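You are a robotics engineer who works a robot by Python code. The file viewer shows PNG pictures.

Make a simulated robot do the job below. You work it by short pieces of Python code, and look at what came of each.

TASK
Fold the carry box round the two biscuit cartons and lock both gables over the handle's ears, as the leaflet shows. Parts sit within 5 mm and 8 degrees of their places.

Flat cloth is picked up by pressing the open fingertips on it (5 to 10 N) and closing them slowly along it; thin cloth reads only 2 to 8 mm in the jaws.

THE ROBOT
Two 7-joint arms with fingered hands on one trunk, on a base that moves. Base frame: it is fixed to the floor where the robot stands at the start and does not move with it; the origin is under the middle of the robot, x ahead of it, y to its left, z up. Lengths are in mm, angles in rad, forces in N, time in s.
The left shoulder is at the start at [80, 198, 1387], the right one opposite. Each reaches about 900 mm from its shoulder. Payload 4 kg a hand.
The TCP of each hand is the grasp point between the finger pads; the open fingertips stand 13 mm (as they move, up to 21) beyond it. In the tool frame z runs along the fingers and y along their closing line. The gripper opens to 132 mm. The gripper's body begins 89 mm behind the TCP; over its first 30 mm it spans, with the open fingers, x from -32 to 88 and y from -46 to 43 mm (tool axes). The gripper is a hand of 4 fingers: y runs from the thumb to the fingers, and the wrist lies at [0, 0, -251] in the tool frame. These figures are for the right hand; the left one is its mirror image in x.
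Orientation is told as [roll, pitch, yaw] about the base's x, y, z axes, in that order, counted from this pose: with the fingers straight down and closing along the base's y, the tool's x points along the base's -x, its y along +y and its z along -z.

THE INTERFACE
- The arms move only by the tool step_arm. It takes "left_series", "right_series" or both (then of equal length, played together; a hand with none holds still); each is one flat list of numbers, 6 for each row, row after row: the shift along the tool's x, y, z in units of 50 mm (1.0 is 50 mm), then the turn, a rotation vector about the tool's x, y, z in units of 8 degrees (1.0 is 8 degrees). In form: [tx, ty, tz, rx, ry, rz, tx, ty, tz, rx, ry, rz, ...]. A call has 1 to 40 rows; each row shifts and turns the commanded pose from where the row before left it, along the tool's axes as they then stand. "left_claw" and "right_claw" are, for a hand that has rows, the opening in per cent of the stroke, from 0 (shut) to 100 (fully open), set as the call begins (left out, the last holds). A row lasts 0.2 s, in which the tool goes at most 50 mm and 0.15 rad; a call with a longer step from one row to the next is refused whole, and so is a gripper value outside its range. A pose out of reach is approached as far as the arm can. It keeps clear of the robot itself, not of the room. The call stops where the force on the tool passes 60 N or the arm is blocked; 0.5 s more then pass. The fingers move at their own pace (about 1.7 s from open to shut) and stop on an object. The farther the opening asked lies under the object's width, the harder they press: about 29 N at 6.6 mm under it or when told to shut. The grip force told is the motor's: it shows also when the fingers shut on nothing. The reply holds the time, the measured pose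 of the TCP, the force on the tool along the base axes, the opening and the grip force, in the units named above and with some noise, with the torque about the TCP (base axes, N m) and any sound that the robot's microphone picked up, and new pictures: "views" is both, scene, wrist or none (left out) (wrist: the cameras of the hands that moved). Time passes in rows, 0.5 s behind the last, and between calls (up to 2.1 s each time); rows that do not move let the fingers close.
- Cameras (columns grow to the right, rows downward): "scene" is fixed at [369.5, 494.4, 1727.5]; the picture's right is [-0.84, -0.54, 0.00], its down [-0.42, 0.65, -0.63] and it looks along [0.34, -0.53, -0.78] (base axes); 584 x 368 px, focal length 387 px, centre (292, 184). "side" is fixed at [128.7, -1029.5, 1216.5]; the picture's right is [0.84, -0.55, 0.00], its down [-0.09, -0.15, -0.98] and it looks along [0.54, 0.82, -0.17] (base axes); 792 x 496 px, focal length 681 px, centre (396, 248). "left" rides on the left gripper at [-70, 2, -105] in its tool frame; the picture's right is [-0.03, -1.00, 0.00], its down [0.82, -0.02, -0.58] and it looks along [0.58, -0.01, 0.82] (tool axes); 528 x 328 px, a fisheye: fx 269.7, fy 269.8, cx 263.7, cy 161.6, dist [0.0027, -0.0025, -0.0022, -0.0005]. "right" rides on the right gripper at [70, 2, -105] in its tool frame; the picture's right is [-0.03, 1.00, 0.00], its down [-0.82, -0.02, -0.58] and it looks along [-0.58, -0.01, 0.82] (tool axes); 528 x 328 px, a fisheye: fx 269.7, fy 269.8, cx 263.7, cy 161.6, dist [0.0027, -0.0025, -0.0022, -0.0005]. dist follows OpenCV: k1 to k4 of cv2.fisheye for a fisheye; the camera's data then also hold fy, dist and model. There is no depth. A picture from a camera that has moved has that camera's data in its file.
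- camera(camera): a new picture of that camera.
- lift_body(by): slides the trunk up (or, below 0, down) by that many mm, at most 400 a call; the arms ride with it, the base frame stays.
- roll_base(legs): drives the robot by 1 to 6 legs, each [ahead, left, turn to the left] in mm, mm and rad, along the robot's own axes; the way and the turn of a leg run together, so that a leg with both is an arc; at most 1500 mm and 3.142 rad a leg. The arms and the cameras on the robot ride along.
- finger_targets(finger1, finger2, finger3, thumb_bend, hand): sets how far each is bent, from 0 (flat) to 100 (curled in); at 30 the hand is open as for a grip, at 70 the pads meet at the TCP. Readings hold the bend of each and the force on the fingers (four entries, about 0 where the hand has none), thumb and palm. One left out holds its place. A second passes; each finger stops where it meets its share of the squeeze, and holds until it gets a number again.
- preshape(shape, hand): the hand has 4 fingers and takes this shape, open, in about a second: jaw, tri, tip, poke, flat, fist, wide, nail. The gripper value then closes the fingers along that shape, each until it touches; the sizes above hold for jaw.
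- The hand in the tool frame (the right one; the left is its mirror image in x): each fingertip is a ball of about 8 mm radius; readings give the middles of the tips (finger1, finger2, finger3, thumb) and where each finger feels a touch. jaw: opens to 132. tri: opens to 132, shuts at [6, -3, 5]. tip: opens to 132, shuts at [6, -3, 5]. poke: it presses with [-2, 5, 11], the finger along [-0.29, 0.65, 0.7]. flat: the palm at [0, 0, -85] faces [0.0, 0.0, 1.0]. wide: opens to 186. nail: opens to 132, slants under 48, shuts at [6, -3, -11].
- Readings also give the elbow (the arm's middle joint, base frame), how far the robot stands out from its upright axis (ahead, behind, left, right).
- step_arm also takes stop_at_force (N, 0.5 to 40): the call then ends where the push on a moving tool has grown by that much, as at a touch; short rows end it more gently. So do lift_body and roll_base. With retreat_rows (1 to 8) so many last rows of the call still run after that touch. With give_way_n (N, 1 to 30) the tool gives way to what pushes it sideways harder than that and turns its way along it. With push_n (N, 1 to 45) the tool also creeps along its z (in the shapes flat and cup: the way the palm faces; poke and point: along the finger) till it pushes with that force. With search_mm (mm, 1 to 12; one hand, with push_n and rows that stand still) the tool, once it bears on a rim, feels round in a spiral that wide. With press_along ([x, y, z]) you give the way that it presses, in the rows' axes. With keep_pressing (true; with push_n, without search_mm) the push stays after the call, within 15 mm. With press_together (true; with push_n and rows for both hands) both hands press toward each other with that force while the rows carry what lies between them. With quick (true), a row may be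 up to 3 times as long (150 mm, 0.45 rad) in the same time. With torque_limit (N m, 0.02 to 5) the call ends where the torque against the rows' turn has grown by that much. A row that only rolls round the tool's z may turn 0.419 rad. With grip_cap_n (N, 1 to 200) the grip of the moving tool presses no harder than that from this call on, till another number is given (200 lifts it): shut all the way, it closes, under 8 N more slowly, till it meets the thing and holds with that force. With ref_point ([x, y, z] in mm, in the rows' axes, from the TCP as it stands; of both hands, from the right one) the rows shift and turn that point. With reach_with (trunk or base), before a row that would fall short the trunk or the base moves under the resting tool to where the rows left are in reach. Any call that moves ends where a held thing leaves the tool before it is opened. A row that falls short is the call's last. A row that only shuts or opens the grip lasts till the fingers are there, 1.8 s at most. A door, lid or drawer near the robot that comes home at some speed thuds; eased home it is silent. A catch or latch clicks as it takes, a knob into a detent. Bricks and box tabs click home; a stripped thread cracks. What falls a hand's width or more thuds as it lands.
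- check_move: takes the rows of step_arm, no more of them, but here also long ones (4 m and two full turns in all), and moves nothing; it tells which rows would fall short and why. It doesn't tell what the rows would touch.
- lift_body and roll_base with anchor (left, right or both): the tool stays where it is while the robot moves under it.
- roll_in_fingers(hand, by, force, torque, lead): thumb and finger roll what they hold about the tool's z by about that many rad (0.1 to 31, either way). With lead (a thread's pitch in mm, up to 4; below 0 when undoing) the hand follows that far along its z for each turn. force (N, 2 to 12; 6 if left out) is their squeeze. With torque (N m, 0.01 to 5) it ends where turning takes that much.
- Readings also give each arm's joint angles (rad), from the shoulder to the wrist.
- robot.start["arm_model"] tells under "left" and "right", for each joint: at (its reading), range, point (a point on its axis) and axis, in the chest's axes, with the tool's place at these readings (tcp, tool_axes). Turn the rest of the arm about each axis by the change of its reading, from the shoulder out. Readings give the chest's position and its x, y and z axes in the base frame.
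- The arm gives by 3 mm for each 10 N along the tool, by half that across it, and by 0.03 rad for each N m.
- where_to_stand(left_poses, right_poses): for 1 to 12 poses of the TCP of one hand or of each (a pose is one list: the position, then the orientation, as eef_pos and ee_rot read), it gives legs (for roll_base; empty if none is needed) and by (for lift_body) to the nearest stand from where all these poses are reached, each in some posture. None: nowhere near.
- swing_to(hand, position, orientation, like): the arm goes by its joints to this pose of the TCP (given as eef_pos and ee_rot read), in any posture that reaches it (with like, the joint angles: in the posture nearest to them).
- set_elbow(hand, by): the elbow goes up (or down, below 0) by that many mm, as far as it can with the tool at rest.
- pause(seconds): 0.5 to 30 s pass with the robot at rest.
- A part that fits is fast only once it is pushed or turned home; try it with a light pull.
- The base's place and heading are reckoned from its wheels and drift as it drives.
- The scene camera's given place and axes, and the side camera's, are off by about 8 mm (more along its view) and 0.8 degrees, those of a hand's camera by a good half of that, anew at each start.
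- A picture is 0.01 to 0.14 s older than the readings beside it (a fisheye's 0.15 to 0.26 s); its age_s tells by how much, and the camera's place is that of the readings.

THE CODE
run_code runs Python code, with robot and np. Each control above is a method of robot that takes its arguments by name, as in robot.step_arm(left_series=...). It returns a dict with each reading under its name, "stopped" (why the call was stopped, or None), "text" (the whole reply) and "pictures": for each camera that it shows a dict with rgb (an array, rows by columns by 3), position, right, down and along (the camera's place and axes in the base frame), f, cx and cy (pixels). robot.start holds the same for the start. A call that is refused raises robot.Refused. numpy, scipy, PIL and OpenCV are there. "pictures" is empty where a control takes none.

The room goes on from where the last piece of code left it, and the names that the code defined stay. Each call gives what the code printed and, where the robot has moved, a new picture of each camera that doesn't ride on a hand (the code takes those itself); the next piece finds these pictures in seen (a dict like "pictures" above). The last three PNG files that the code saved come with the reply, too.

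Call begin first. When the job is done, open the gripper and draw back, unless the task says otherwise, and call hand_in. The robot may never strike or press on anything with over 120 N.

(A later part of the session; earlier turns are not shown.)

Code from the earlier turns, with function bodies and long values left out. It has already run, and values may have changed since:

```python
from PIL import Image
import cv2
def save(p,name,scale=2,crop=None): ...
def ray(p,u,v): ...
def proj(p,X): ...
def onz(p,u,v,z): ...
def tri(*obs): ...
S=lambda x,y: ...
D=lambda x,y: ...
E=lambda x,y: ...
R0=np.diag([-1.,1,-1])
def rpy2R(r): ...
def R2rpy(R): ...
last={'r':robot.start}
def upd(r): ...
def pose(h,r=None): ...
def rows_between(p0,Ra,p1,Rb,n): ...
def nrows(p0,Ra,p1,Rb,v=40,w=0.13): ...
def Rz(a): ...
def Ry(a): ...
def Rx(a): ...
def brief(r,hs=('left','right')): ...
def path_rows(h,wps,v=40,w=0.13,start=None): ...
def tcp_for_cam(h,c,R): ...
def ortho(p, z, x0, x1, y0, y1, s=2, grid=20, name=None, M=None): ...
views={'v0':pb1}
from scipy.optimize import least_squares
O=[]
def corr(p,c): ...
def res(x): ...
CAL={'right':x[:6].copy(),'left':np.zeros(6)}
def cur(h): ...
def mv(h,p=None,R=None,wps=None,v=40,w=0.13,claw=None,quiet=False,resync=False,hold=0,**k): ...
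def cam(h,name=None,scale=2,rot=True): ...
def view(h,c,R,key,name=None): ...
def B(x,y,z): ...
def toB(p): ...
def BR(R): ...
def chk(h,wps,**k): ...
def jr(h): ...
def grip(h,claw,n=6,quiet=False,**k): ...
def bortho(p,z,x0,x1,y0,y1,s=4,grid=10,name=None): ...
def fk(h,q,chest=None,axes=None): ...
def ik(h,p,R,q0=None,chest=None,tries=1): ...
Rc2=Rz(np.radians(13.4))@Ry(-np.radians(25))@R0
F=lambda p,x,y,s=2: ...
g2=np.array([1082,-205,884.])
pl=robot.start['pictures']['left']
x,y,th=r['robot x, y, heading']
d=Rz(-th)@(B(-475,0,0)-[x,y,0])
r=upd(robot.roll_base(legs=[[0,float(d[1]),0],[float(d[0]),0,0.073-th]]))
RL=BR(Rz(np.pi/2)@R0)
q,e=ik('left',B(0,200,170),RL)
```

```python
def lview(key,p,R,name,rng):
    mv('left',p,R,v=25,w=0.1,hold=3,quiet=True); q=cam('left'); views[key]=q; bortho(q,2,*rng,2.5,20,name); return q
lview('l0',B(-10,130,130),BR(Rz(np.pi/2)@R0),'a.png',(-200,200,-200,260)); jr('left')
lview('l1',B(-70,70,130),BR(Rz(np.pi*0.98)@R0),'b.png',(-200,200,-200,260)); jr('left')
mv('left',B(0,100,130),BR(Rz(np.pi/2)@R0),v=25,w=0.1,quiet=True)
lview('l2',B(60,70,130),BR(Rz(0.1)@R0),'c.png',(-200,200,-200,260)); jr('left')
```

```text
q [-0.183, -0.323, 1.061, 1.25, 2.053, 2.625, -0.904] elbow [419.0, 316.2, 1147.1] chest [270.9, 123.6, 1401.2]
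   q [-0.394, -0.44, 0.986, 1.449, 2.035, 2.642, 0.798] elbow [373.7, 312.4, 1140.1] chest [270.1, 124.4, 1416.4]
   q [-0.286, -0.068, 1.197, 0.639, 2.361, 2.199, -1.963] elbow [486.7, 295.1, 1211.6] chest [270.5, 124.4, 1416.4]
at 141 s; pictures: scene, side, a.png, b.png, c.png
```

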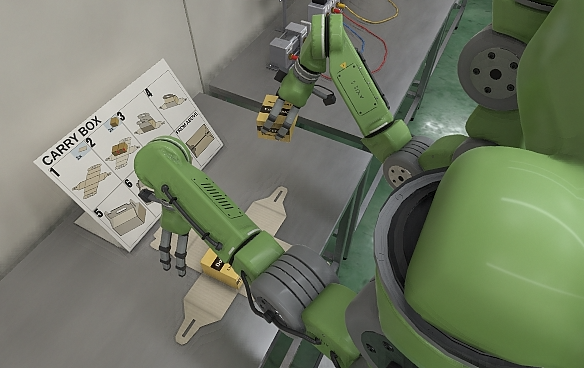

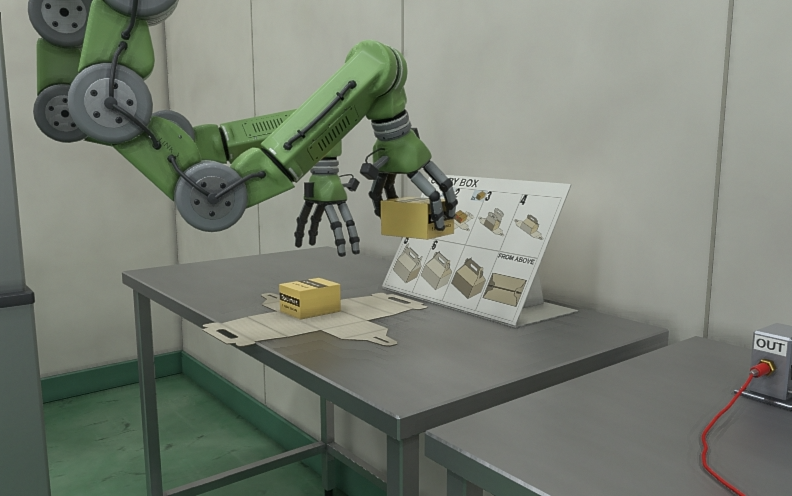

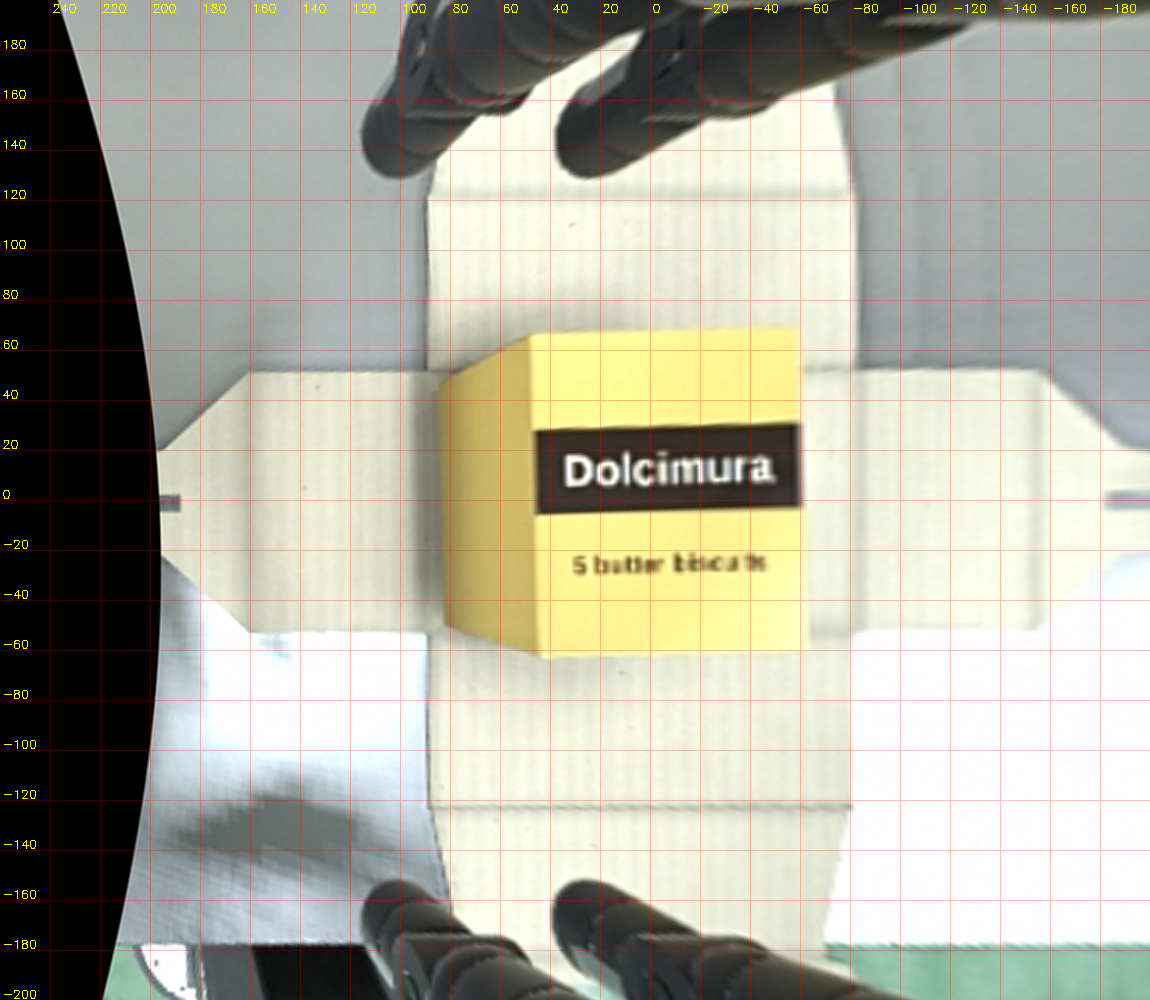

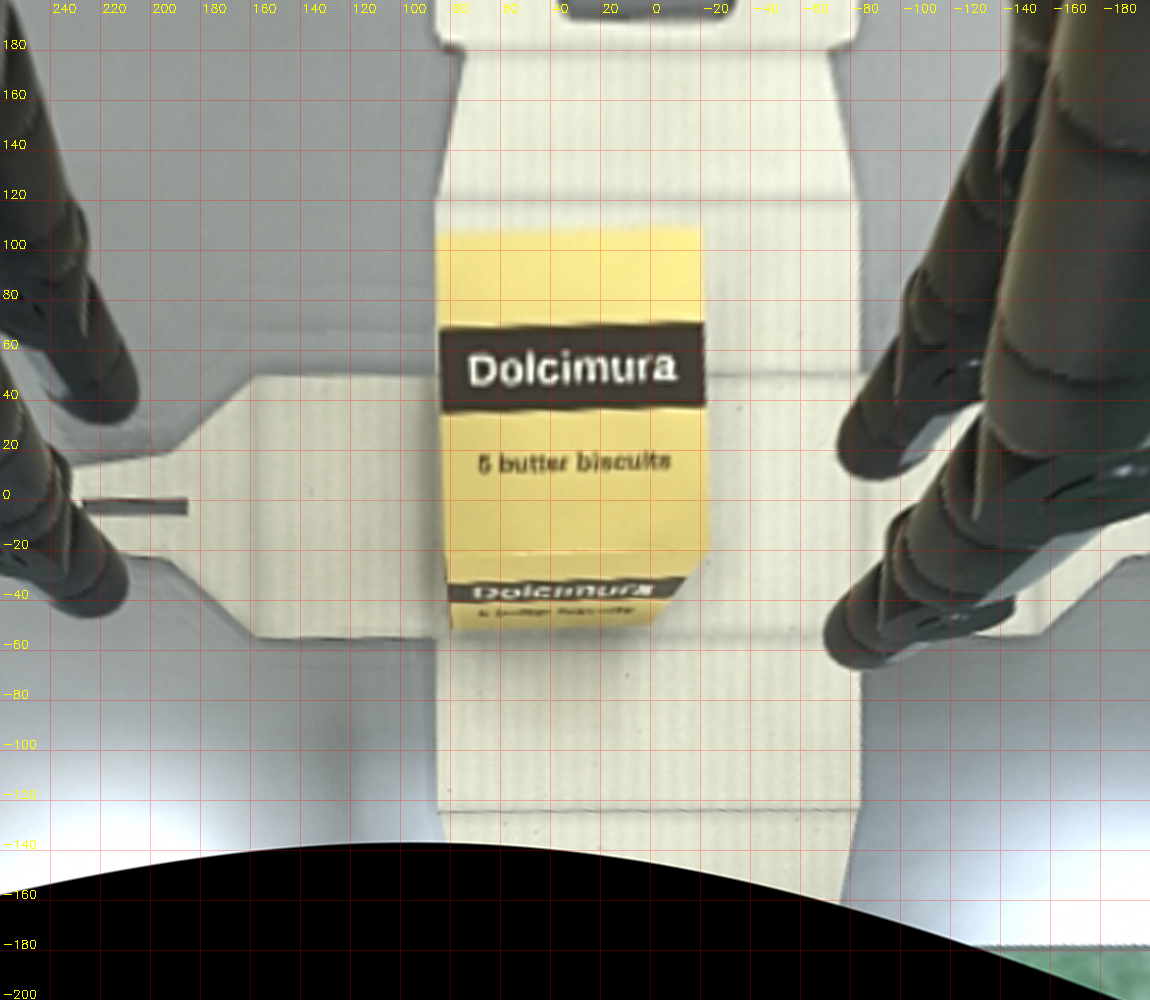

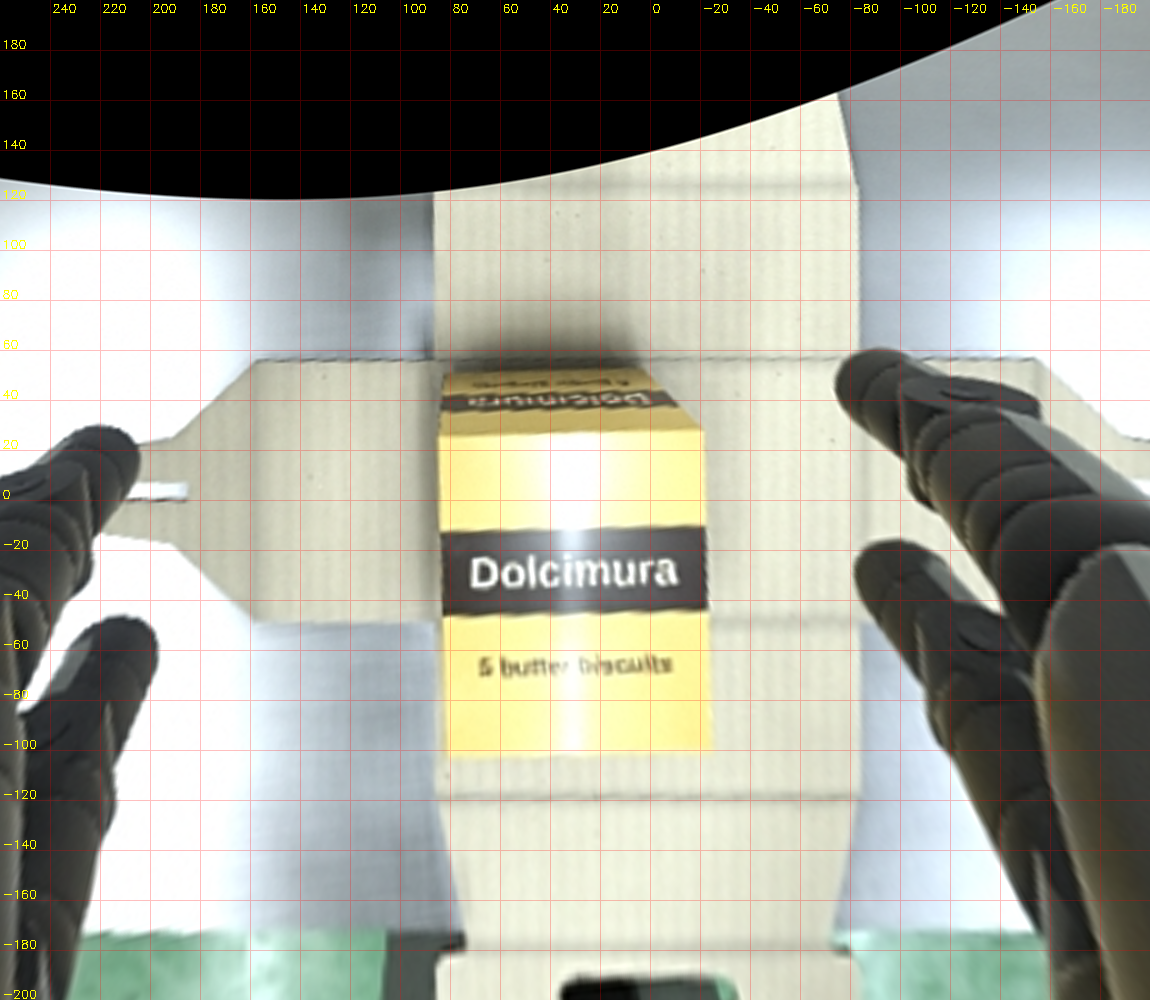

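```python
def tips_overlay(p,tcp,R,tips,name,s=4,rad=8,crop=None):
    im=cv2.resize(p['rgb'],None,fx=s,fy=s,interpolation=cv2.INTER_CUBIC)
    for t in tips:
        c=tcp+R@np.array(t); d=c-p['position']; L=np.linalg.norm(d); d/=L
        a=np.cross(d,[0.3,0.2,1]);a/=np.linalg.norm(a);b=np.cross(d,a)
        ring=[c+rad*(np.cos(u)*a+np.sin(u)*b) for u in np.linspace(0,2*np.pi,40)]
        uv=(proj(p,ring)+0.5)*s-0.5
        cv2.polylines(im,[np.round(uv).astype(np.int32)],True,(255,0,0),1)
    if crop: im=im[crop[1]*s:crop[3]*s,crop[0]*s:crop[2]*s]
    if name: Image.fromarray(im).save(name)
    return im
out=[]
for h in('left','right'):
    p=robot.start['pictures'][h]; tcp,R=pose(h,robot.start)
    q=corr(p,CAL[h])
    im=tips_overlay(q,tcp,R,robot.start[h+'_fingertips'],None,s=6)
    out.append(np.hstack([im[80*6:210*6,80*6:170*6],im[80*6:210*6,365*6:455*6]]))
Image.fromarray(out[0]).save('a.png');Image.fromarray(out[1]).save('b.png')
```

```text
at 141 s; pictures: a.png, b.png
```

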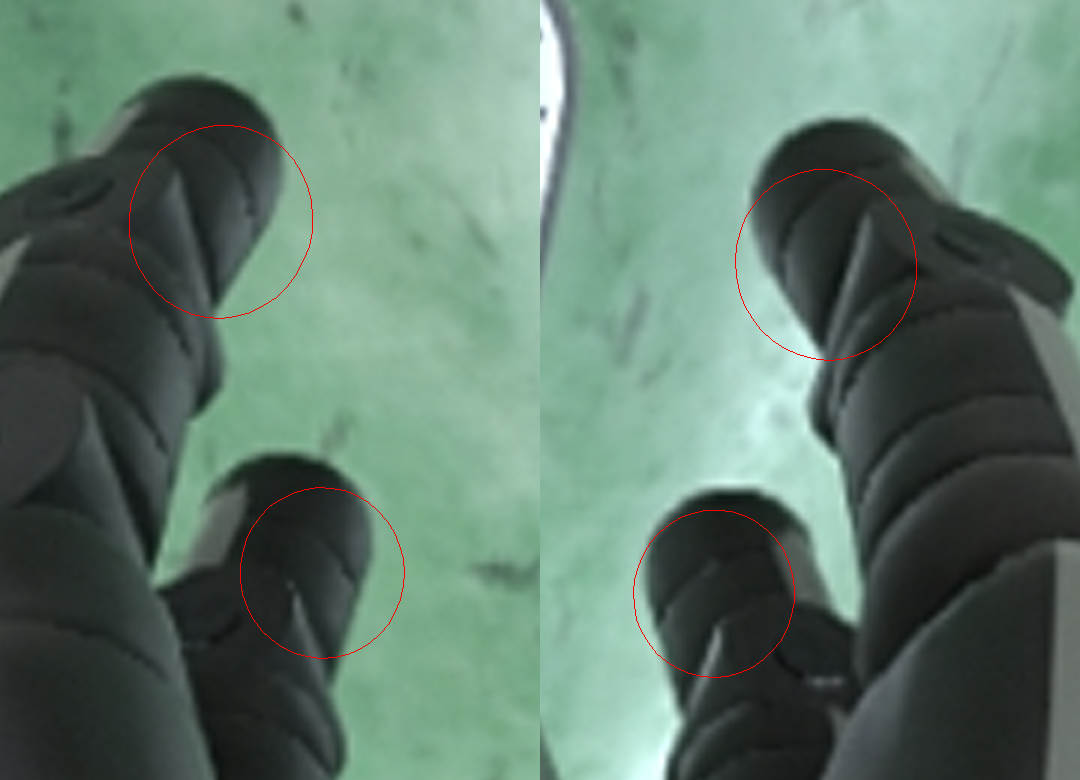

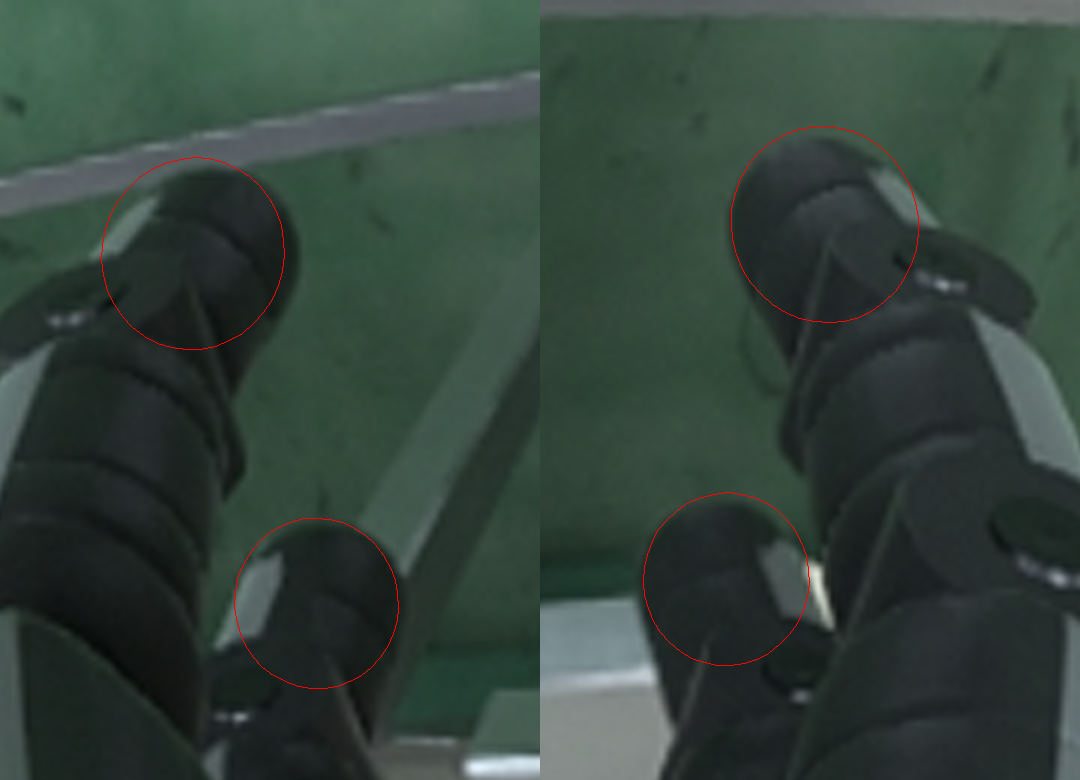

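```python
obsL={'l0':dict(FFL=(428,371),FFR=(858,368),FNL=(427,633),FNR=(853,632),EFL=(428,196),EFR=(857,196),ENL=(428,808),ENR=(852,806),LF=(248,373),LN=(249,631),RF=(1042,370),RN=(1039,628)),
'l1':dict(LF=(254,377),LN=(256,637),FNL=(437,637),EFL=(436,200),EFR=(860,200),ENL=(437,810),ENR=(861,808),FFR=(861,373),RN=(1041,634)),
'l2':dict(FFL=(434,360),LF=(256,361),LN=(254,621),FNL=(436,622),FNR=(860,621),ENL=(436,799),ENR=(860,798),EFR=(859,186),RF=(1036,358))}
OL=[(k,n,proj(views[k],B(200-r_/2.5,260-c/2.5,2))[0]) for k,d in obsL.items() for n,(c,r_) in d.items()]
def model(m):
    a,b,e,g,a2,hx,hy=m
    return dict(FFL=(a,b),FFR=(a,-b),FNL=(-a,b),FNR=(-a,-b),EFL=(e,b),EFR=(e,-b),ENL=(-e,b),ENR=(-e,-b),LF=(a2,g),LN=(-a2,g),RF=(a2,-g),RN=(-a2,-g),HL=(hx,hy),HR=(hx,-hy))
def px6(x,y): return np.array([(80+x/6 if x<540 else 365+(x-540)/6)-0.5,80+y/6-0.5])
TIP={'left':[px6(190,172),px6(286,540),px6(842,214),px6(728,572)],'right':[px6(208,264),px6(325,610),px6(820,234),px6(720,586)]}
TP={}
for h in TIP:
    tcp,R=pose(h,robot.start); W=[tcp+R@np.array(t) for t in robot.start[h+'_fingertips']]; uv=proj(robot.start['pictures'][h],W)
    TP[h]=[(W[int(np.argmin(np.linalg.norm(uv-u,axis=1)))],u) for u in TIP[h]]
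def res(x):
    cr,cl,m,b0,b1,z=x[:6],x[6:12],model(x[12:19]),x[19:22],x[22:25],x[25]; out=[]
    for OO,c,b in((O,cr,b0),(OL,cl,b1)):
        for k,n,uv in OO:
            out+=list(proj(corr(views[k],c),np.r_[b[:2],z]+Rz(b[2])@np.r_[m[n],0])[0]-uv)
    for h,c in(('right',cr),('left',cl)):
        for W,u in TP[h]: out+=list((proj(corr(robot.start['pictures'][h],c),W)[0]-u)/1.5)
    return np.r_[out,cr[:3]/4,cr[3:]/0.008,cl[:3]/4,cl[3:]/0.008,(z-852.2)/0.5]
x0=np.r_[np.zeros(12),52,84,121,155,51.5,225,54,737,156,.073,737,156,.073,852]
sol=least_squares(res,x0,x_scale='jac'); x=sol.x
print(x[:3],np.degrees(x[3:6]).round(2).tolist(),x[6:9],np.degrees(x[9:12]).round(2).tolist()); print(x[12:19],x[19:22].round(3).tolist(),x[22:25].round(3).tolist(),x[25],np.std(sol.fun))
CAL={'right':x[:6].copy(),'left':x[6:12].copy()}
BOX={'c':np.array([x[22],x[23],850.]),'yaw':x[24]}
```

```text
[ 0.5 -1.6  1.2] [-0.09, 0.12, -0.19] [1.1 3.7 4.1] [0.3, -0.11, -0.09]
[ 52.   84.1 120.9 155.4  51.4 225.5  54. ] [737.009, 156.277, 0.072] [737.641, 157.237, 0.076] 852.2728328212052 0.5284112587225178
at 141 s; pictures: none, as the robot has not moved
```

```python
RL=BR(Rz(np.pi/2)@R0)
mv('left',B(0,230,150),RL,v=25,w=0.1,hold=1,quiet=True)
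Rp2=BR(Rz(np.pi/2)@Ry(-np.radians(25))@R0)
chk('right',[(B(-1,-48,120),Rp2),(B(-1,-44,45),Rp2)])
mv('right',B(-1,-50,120),Rp2,v=20,w=0.1,hold=2); jr('right')
mv('right',B(-1,-47,45),Rp2,v=6,hold=1,stop_at_force=3); jr('right'); print(toB(pose('right')[0]))
p=cam('right','a.png'); bortho(p,2,-130,130,-180,40,4,10,'b.png');
```

```text
every row is in reach
right fingertips at the last pose, as now bent (base frame): [[690.0, 96.0, 882.0], [687.0, 128.0, 897.0], [792.0, 136.0, 898.0], [796.0, 104.0, 881.0]]
t=147.6 stopped=None
 right: p=[740.2, 108.3, 969.5] rot=[-0.003, -0.437, 1.653] F=[0.3, -0.2, -0.4] w=90.7 g=14.0 ff=[11.0, 11.1, 13.2, 0.0, 8.7, 0.0]
  right joints allow a turn about the tool's z of: [3.665, -2.443] | right_touch: [[17.7, 46.0, 5.6], [-18.4, 45.8, 5.3], [-17.4, -48.3, 4.8], [18.8, -49.2, 5.8]]
   q [-0.106, -0.127, 0.658, 1.443, 2.674, 2.421, -0.665] elbow [453.0, -51.5, 1114.7] chest [270.9, 124.0, 1407.0]
t=151.0 stopped=None
 right: p=[738.9, 111.4, 895.1] rot=[-0.002, -0.434, 1.652] F=[-0.6, 0.3, -0.6] w=90.7 g=13.8 ff=[10.9, 11.0, 13.2, 0.0, 8.7, 0.1]
  right joints allow a turn about the tool's z of: [3.491, -2.443] | right_touch: [[17.6, 46.9, 6.2], [-18.2, 45.5, 5.7], [-18.2, -48.8, 4.7], [19.0, -49.4, 4.9]]
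   q [-0.115, -0.084, 0.48, 1.379, 2.855, 2.112, -0.543] elbow [443.9, -50.2, 1096.9] chest [270.8, 123.8, 1407.0]
[ -2.2 -45.8  45.1]
at 151 s; pictures: scene, side, a.png, b.png
```

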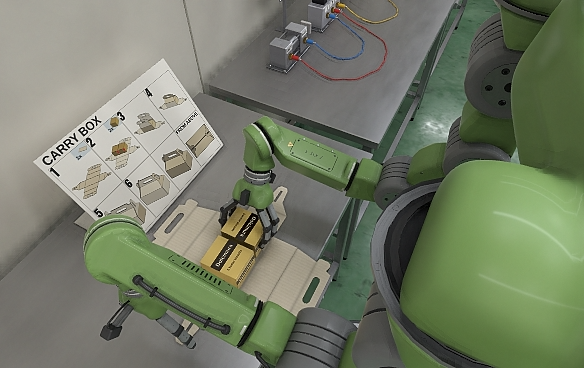

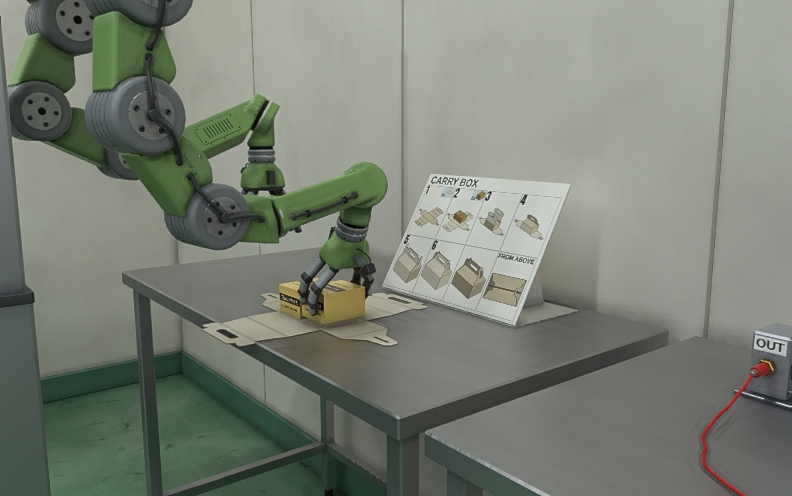

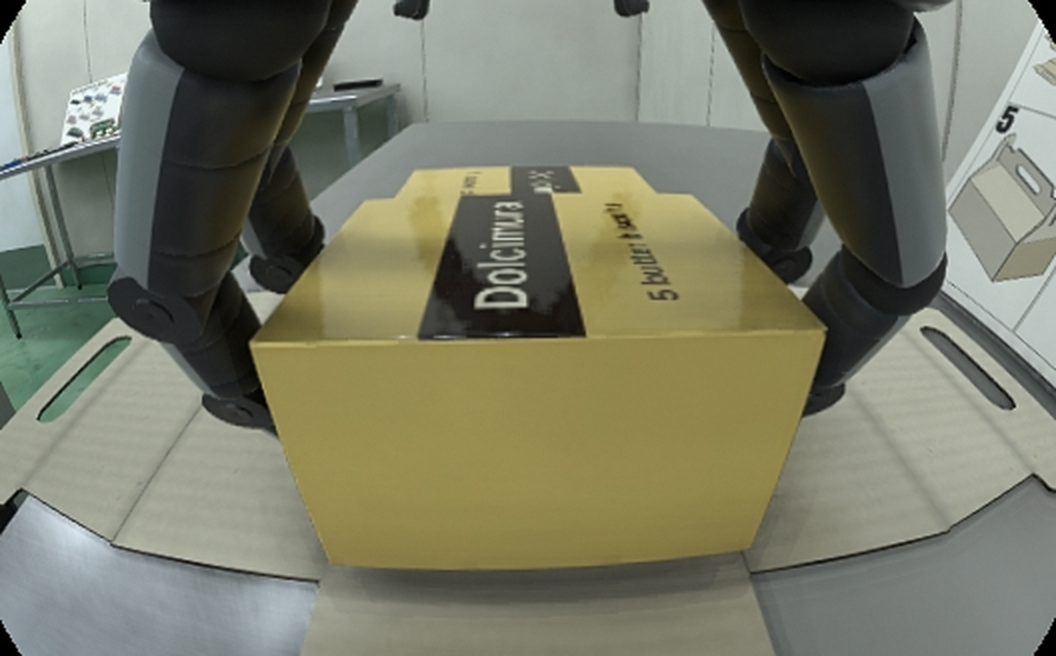

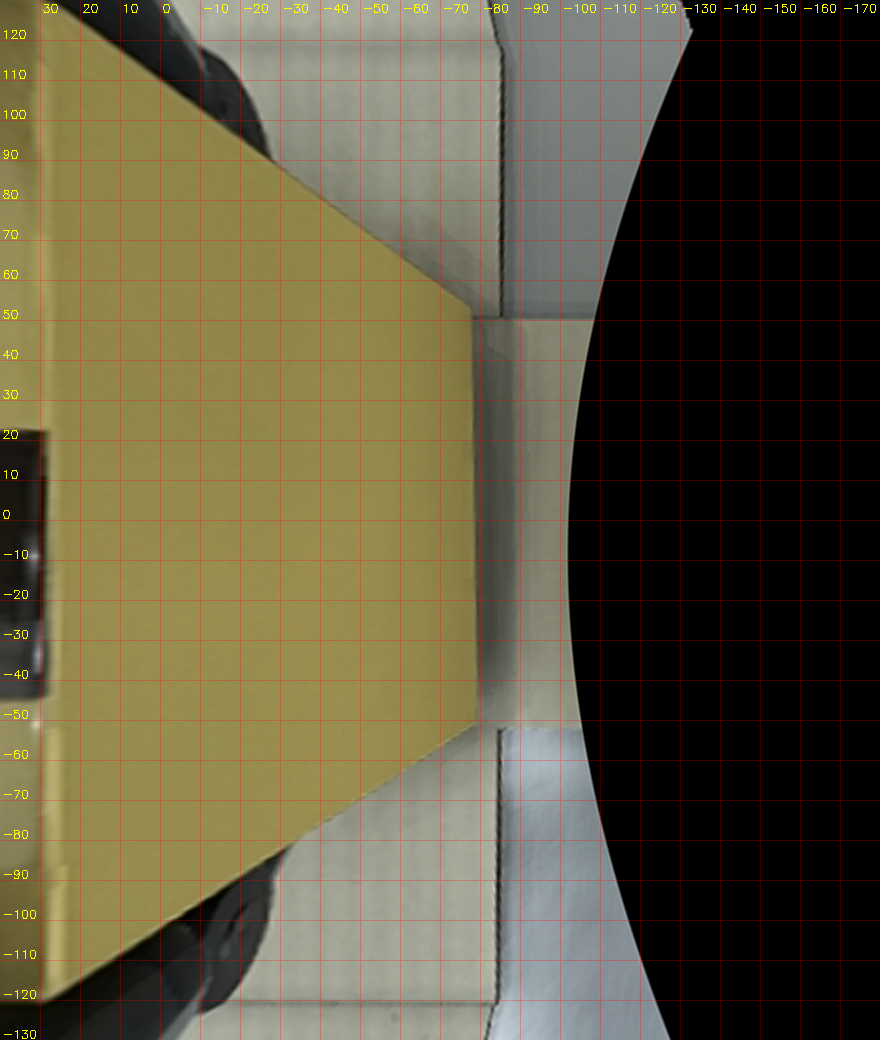

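```python
Rp2b=Rz(-0.01)@Rp2
mv('right',B(-2.3,-42.4,41),Rp2b,v=2,hold=1,stop_at_force=3); print(toB(pose('right')[0]))
mv('right',B(-2.3,-42.4,31),Rp2b,v=1,stop_at_force=4); print(toB(pose('right')[0])); jr('right')
p=cam('right','a.png'); bortho(p,2,-130,130,-180,40,4,10,'b.png');
```

```text
t=152.2 stopped=None
 right: p=[737.3, 115.8, 891.5] rot=[-0.002, -0.435, 1.643] F=[-0.2, 1.1, -0.2] w=90.7 g=13.8 ff=[11.0, 11.0, 13.2, 0.0, 8.7, 0.0]
  right joints allow a turn about the tool's z of: [3.491, -2.443] | right_touch: [[18.6, 45.8, 6.1], [-17.6, 46.0, 6.2], [-17.4, -49.4, 5.3], [19.1, -49.6, 5.2]]
[ -3.5 -41.3  41.5]
t=154.8 stopped=stopped in row 10 (right hand): the force on the tool changed by as much as was asked; the commanded pose now lies on the row's line, as far along as the tool got
 right: p=[739.5, 115.0, 885.4] rot=[0.001, -0.435, 1.64] F=[0.6, 0.1, -0.1] w=90.5 g=14.4 ff=[11.1, 11.1, 13.3, 0.0, 8.9, 0.0]
  right joints allow a turn about the tool's z of: [3.491, -2.443] | stopped in row 10 (right hand): the force on the tool changed by as much as was asked; the commanded pose now lies on the row's line, as far along as the tool got | right_touch: [[18.1, 46.1, 5.6], [-17.6, 46.2, 5.9], [-17.8, -49.0, 5.0], [18.5, -49.3, 5.3]]
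[ -1.4 -42.3  35.4]
   q [-0.126, -0.073, 0.456, 1.393, 2.859, 2.103, -0.518] elbow [443.8, -53.0, 1090.2] chest [270.0, 122.4, 1398.3]
at 155 s; pictures: scene, side, a.png, b.png
```

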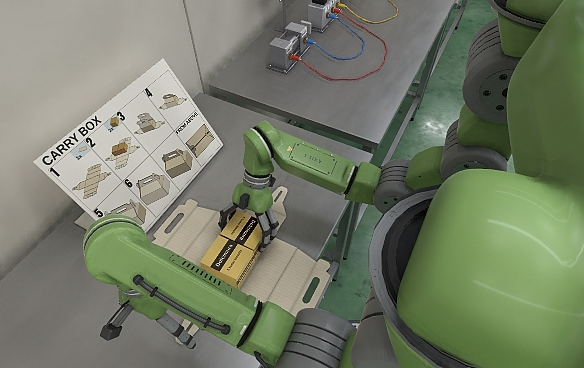

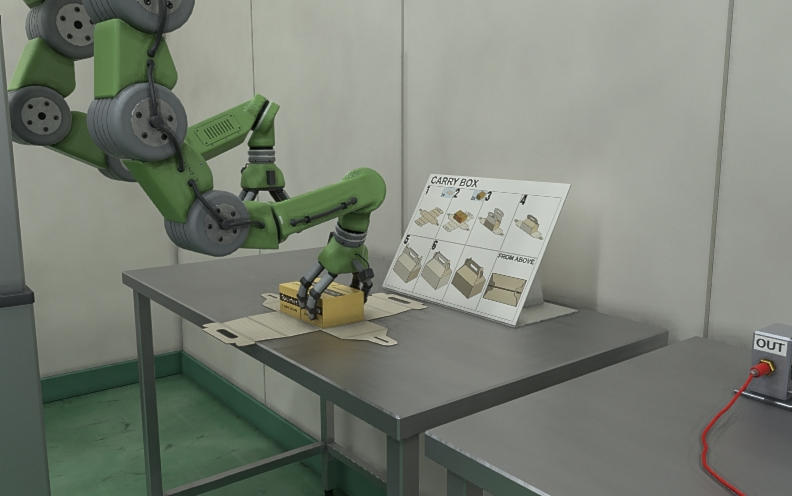

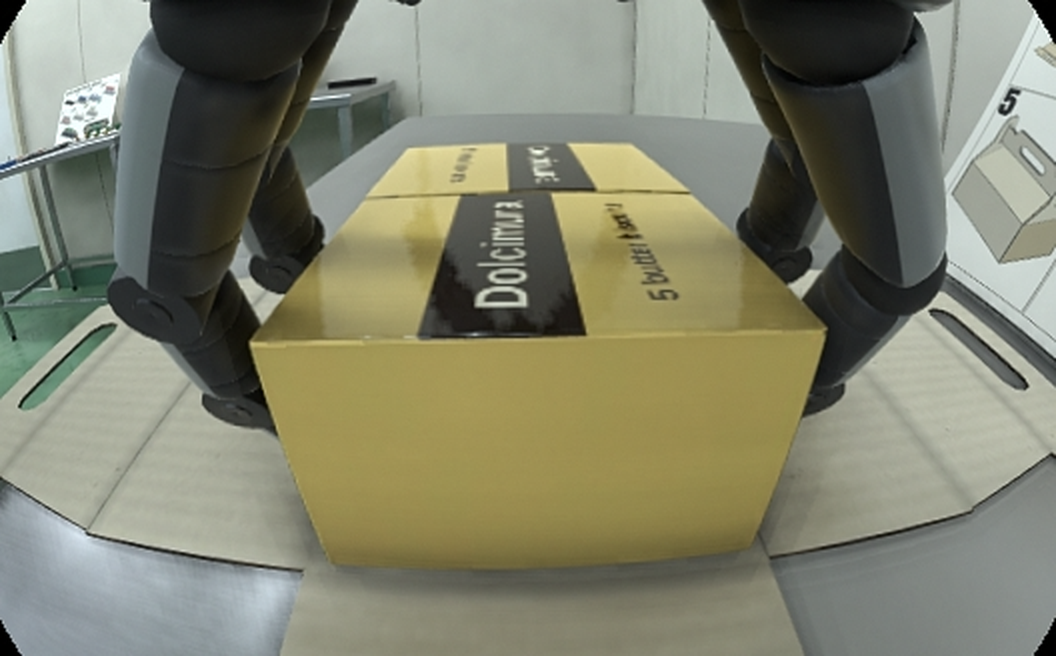

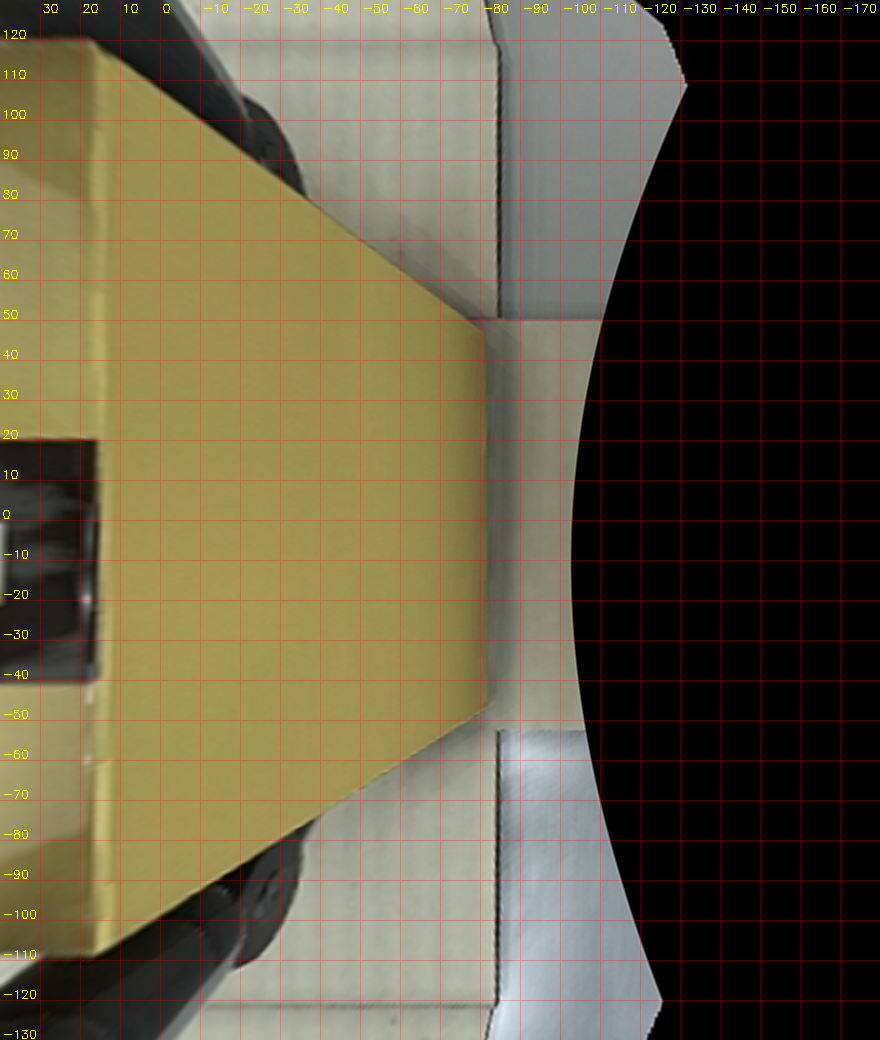

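```python
p0,Rq=pose('right')
d=BR(np.eye(3))@np.array([-1.7,1.2,0])
mv('right',wps=[(p0+[0,0,2.5],Rq),(p0+d+[0,0,2.5],Rq)],v=1.5,hold=1,quiet=True)
mv('right',p0+d+[0,0,-3],Rq,v=1,stop_at_force=4); print(toB(pose('right')[0]))
grip('right',95,5)
mv('right',p0+d+[0,-10,70],Rq,v=8,hold=1,quiet=True)
p=view('right',B(0,-40,240),BR(Rz(np.pi/2)@Ry(np.radians(15))@R0),'k2','a.png')
bortho(p,2,-130,130,-120,120,4,10,'b.png');
bortho(p,60,-80,80,-100,100,4,10,'c.png');
```

```text
t=157.4 stopped=stopped in row 5 (right hand): the force on the tool changed by as much as was asked; the commanded pose now lies on the row's line, as far along as the tool got
 right: p=[736.4, 117.2, 885.6] rot=[0.0, -0.434, 1.641] F=[-0.2, -0.1, 0.3] w=90.5 g=14.1 ff=[11.2, 11.0, 13.3, 0.0, 8.9, 0.1]
  right joints allow a turn about the tool's z of: [3.491, -2.443] | stopped in row 5 (right hand): the force on the tool changed by as much as was asked; the commanded pose now lies on the row's line, as far along as the tool got | right_touch: [[18.2, 45.7, 4.7], [-18.2, 45.9, 6.2], [-17.8, -49.4, 5.1], [19.2, -48.8, 4.9]]
[ -4.3 -39.8  35.6]
t=159.8 stopped=None
 right: p=[736.5, 117.2, 885.6] rot=[-0.001, -0.434, 1.642] F=[-0.2, -0.2, -0.1] w=125.1 g=0.0 ff=[0.0, 0.0, 0.0, 0.2, 0.1, 0.0]
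  right joints allow a turn about the tool's z of: [3.491, -2.443]
at 164 s; pictures: scene, side, a.png, b.png, c.png
```

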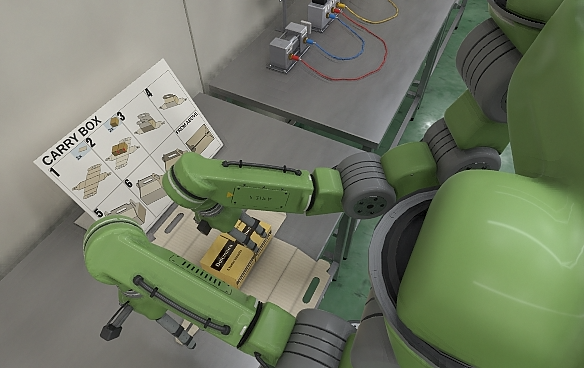

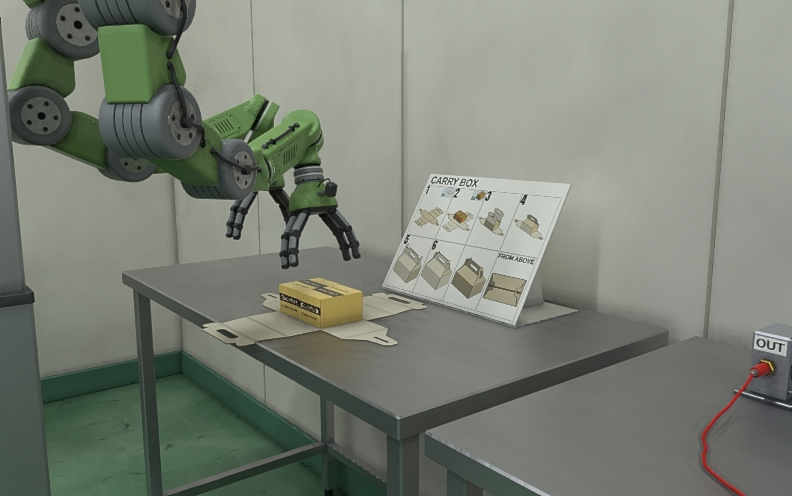

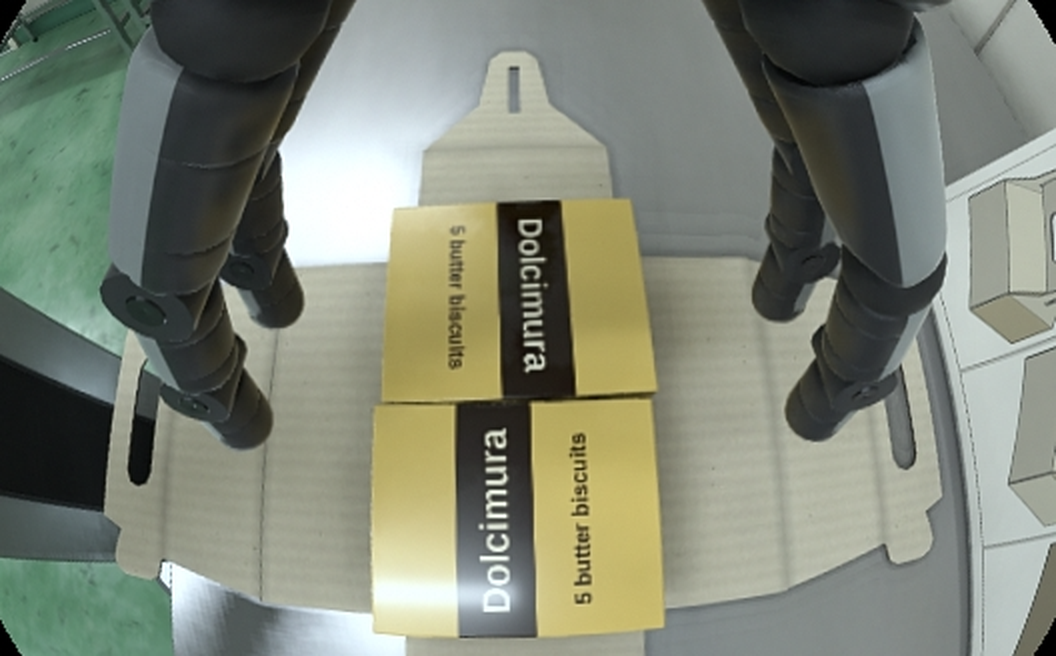

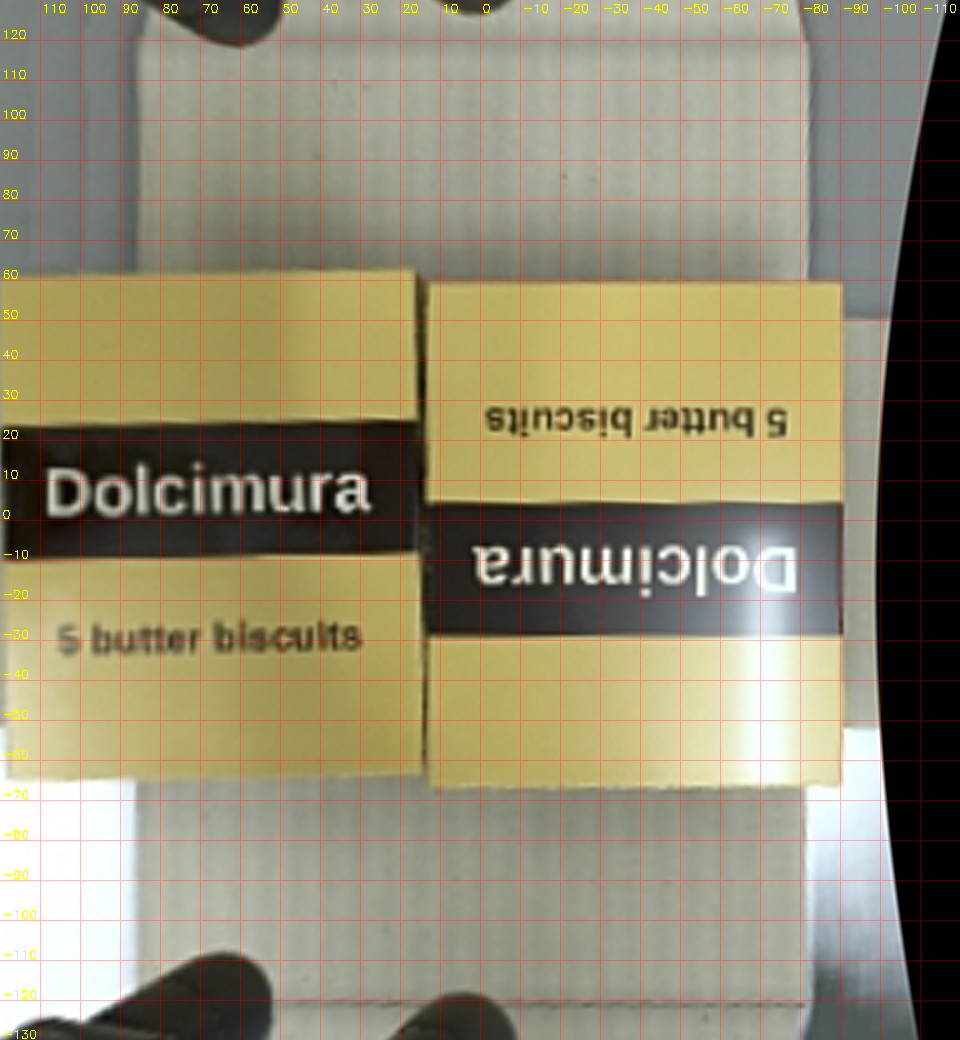

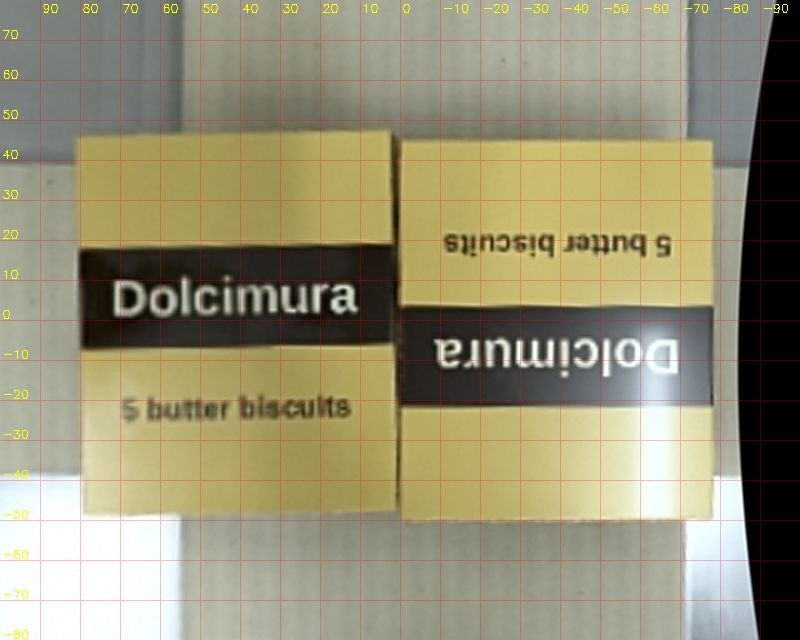

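```python
Rr90=BR(Rz(np.pi/2)@R0)
mv('right',B(0,-20,140),Rr90,v=20,w=0.1,hold=1,quiet=True)
RLt=BR(Rx(-np.radians(35))@Rz(np.pi/2)@R0); print(RLt[:,2])
mv('left',B(0,70,140),RLt,v=20,w=0.1,hold=2); jr('left')
r=upd(robot.preshape(shape='nail',hand='right')); print(r['right_fingertips'],r['right_bend'],r['right_gripper_width'])
def ycut(p,Y,x0,x1,z0,z1,s=4,grid=10,name=None,flip=False):
    # picture on the plane Y=const of the box frame; right=+X (flip: -X), up=+Z
    xs=np.arange(x0,x1,1/s); zs=np.arange(z1,z0,-1/s)
    if flip: xs=xs[::-1]
    Zg,Xg=np.meshgrid(zs,xs,indexing='ij'); Pn=np.c_[Xg.ravel(),np.full(Xg.size,Y),Zg.ravel()]@Rz(BOX['yaw']).T+BOX['c']
    return _cut(p,Pn,Xg.shape,xs,zs,s,grid,name)
def xcut(p,X,y0,y1,z0,z1,s=4,grid=10,name=None):
    ys=np.arange(y1,y0,-1/s); zs=np.arange(z1,z0,-1/s)
    Zg,Yg=np.meshgrid(zs,ys,indexing='ij'); Pn=np.c_[np.full(Yg.size,X),Yg.ravel(),Zg.ravel()]@Rz(BOX['yaw']).T+BOX['c']
    return _cut(p,Pn,Yg.shape,ys,zs,s,grid,name)
def _cut(p,Pn,shp,xs,zs,s,grid,name):
    uv=proj(p,Pn).astype(np.float32)
    im=np.ascontiguousarray(cv2.remap(p['rgb'],uv[:,0].reshape(shp),uv[:,1].reshape(shp),cv2.INTER_CUBIC))
    if grid:
        ov=im.copy()
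        for x in np.arange(np.ceil(xs.min()/grid)*grid,xs.max(),grid):
            c=int(np.argmin(abs(xs-x))); cv2.line(ov,(c,0),(c,shp[0]),(255,0,0),1)
            for I in(im,ov): cv2.putText(I,str(int(x)),(c+2,12),0,0.4,(255,255,0),1)
        for z in np.arange(np.ceil(zs.min()/grid)*grid,zs.max(),grid):
            c=int(np.argmin(abs(zs-z))); cv2.line(ov,(0,c),(shp[1],c),(255,0,0),1)
            for I in(im,ov): cv2.putText(I,str(int(z)),(2,c-2),0,0.4,(255,255,0),1)
        im=cv2.addWeighted(im,0.75,ov,0.25,0)
    if name: Image.fromarray(im).save(name)
    return im
for cl,nm in((100,'a.png'),(30,'b.png'),(10,'c.png')):
    r=grip('right',cl,6,quiet=True); print(cl,r['right_fingertips'],r['right_bend'],r['right_gripper_width'],toB(pose('right')[0]))
    p=cam('left'); ycut(p,-26,-100,100,110,260,5,10,nm)
```

```text
[ 0.  -0.6 -0.8]
t=167.7 stopped=None
 left: p=[728.0, 227.0, 990.8] rot=[-0.006, 0.61, 1.638] F=[-0.5, -0.5, -0.2] w=131.8 g=0.0 ff=[0.1, 0.1, 0.0, 0.1, 0.1, 0.0]
  left joints allow a turn about the tool's z of: [2.094, -3.84]
   q [0.042, -0.279, 0.949, 1.269, 2.864, 2.417, -0.744] elbow [416.8, 335.9, 1123.7] chest [271.8, 125.4, 1392.6]
[[17.7, 74.3, 5.5], [-18.0, 74.7, 5.1], [-18.1, -74.0, 6.1], [17.8, -73.9, 5.6]] [30.0, 30.0, 30.0, 31.0] 130.4
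100 [[17.7, 74.3, 5.5], [-18.0, 74.7, 5.1], [-18.1, -74.0, 6.1], [17.8, -73.9, 5.6]] [30.0, 30.0, 30.0, 31.0] 130.4 [ -0.5 -20.9 139.6]
30 [[18.1, 28.6, -11.1], [-18.4, 27.3, -11.0], [-18.3, -28.1, -10.5], [18.1, -27.5, -9.4]] [62.0, 62.0, 62.0, 47.0] 39.7 [ -0.5 -20.9 139.6]
10 [[17.4, 13.6, -11.1], [-18.1, 13.8, -10.9], [-17.9, -14.9, -10.9], [17.7, -13.5, -10.9]] [72.0, 72.0, 72.0, 56.0] 11.5 [ -0.5 -20.8 139.6]
at 175 s; pictures: scene, side, a.png, b.png, c.png
```

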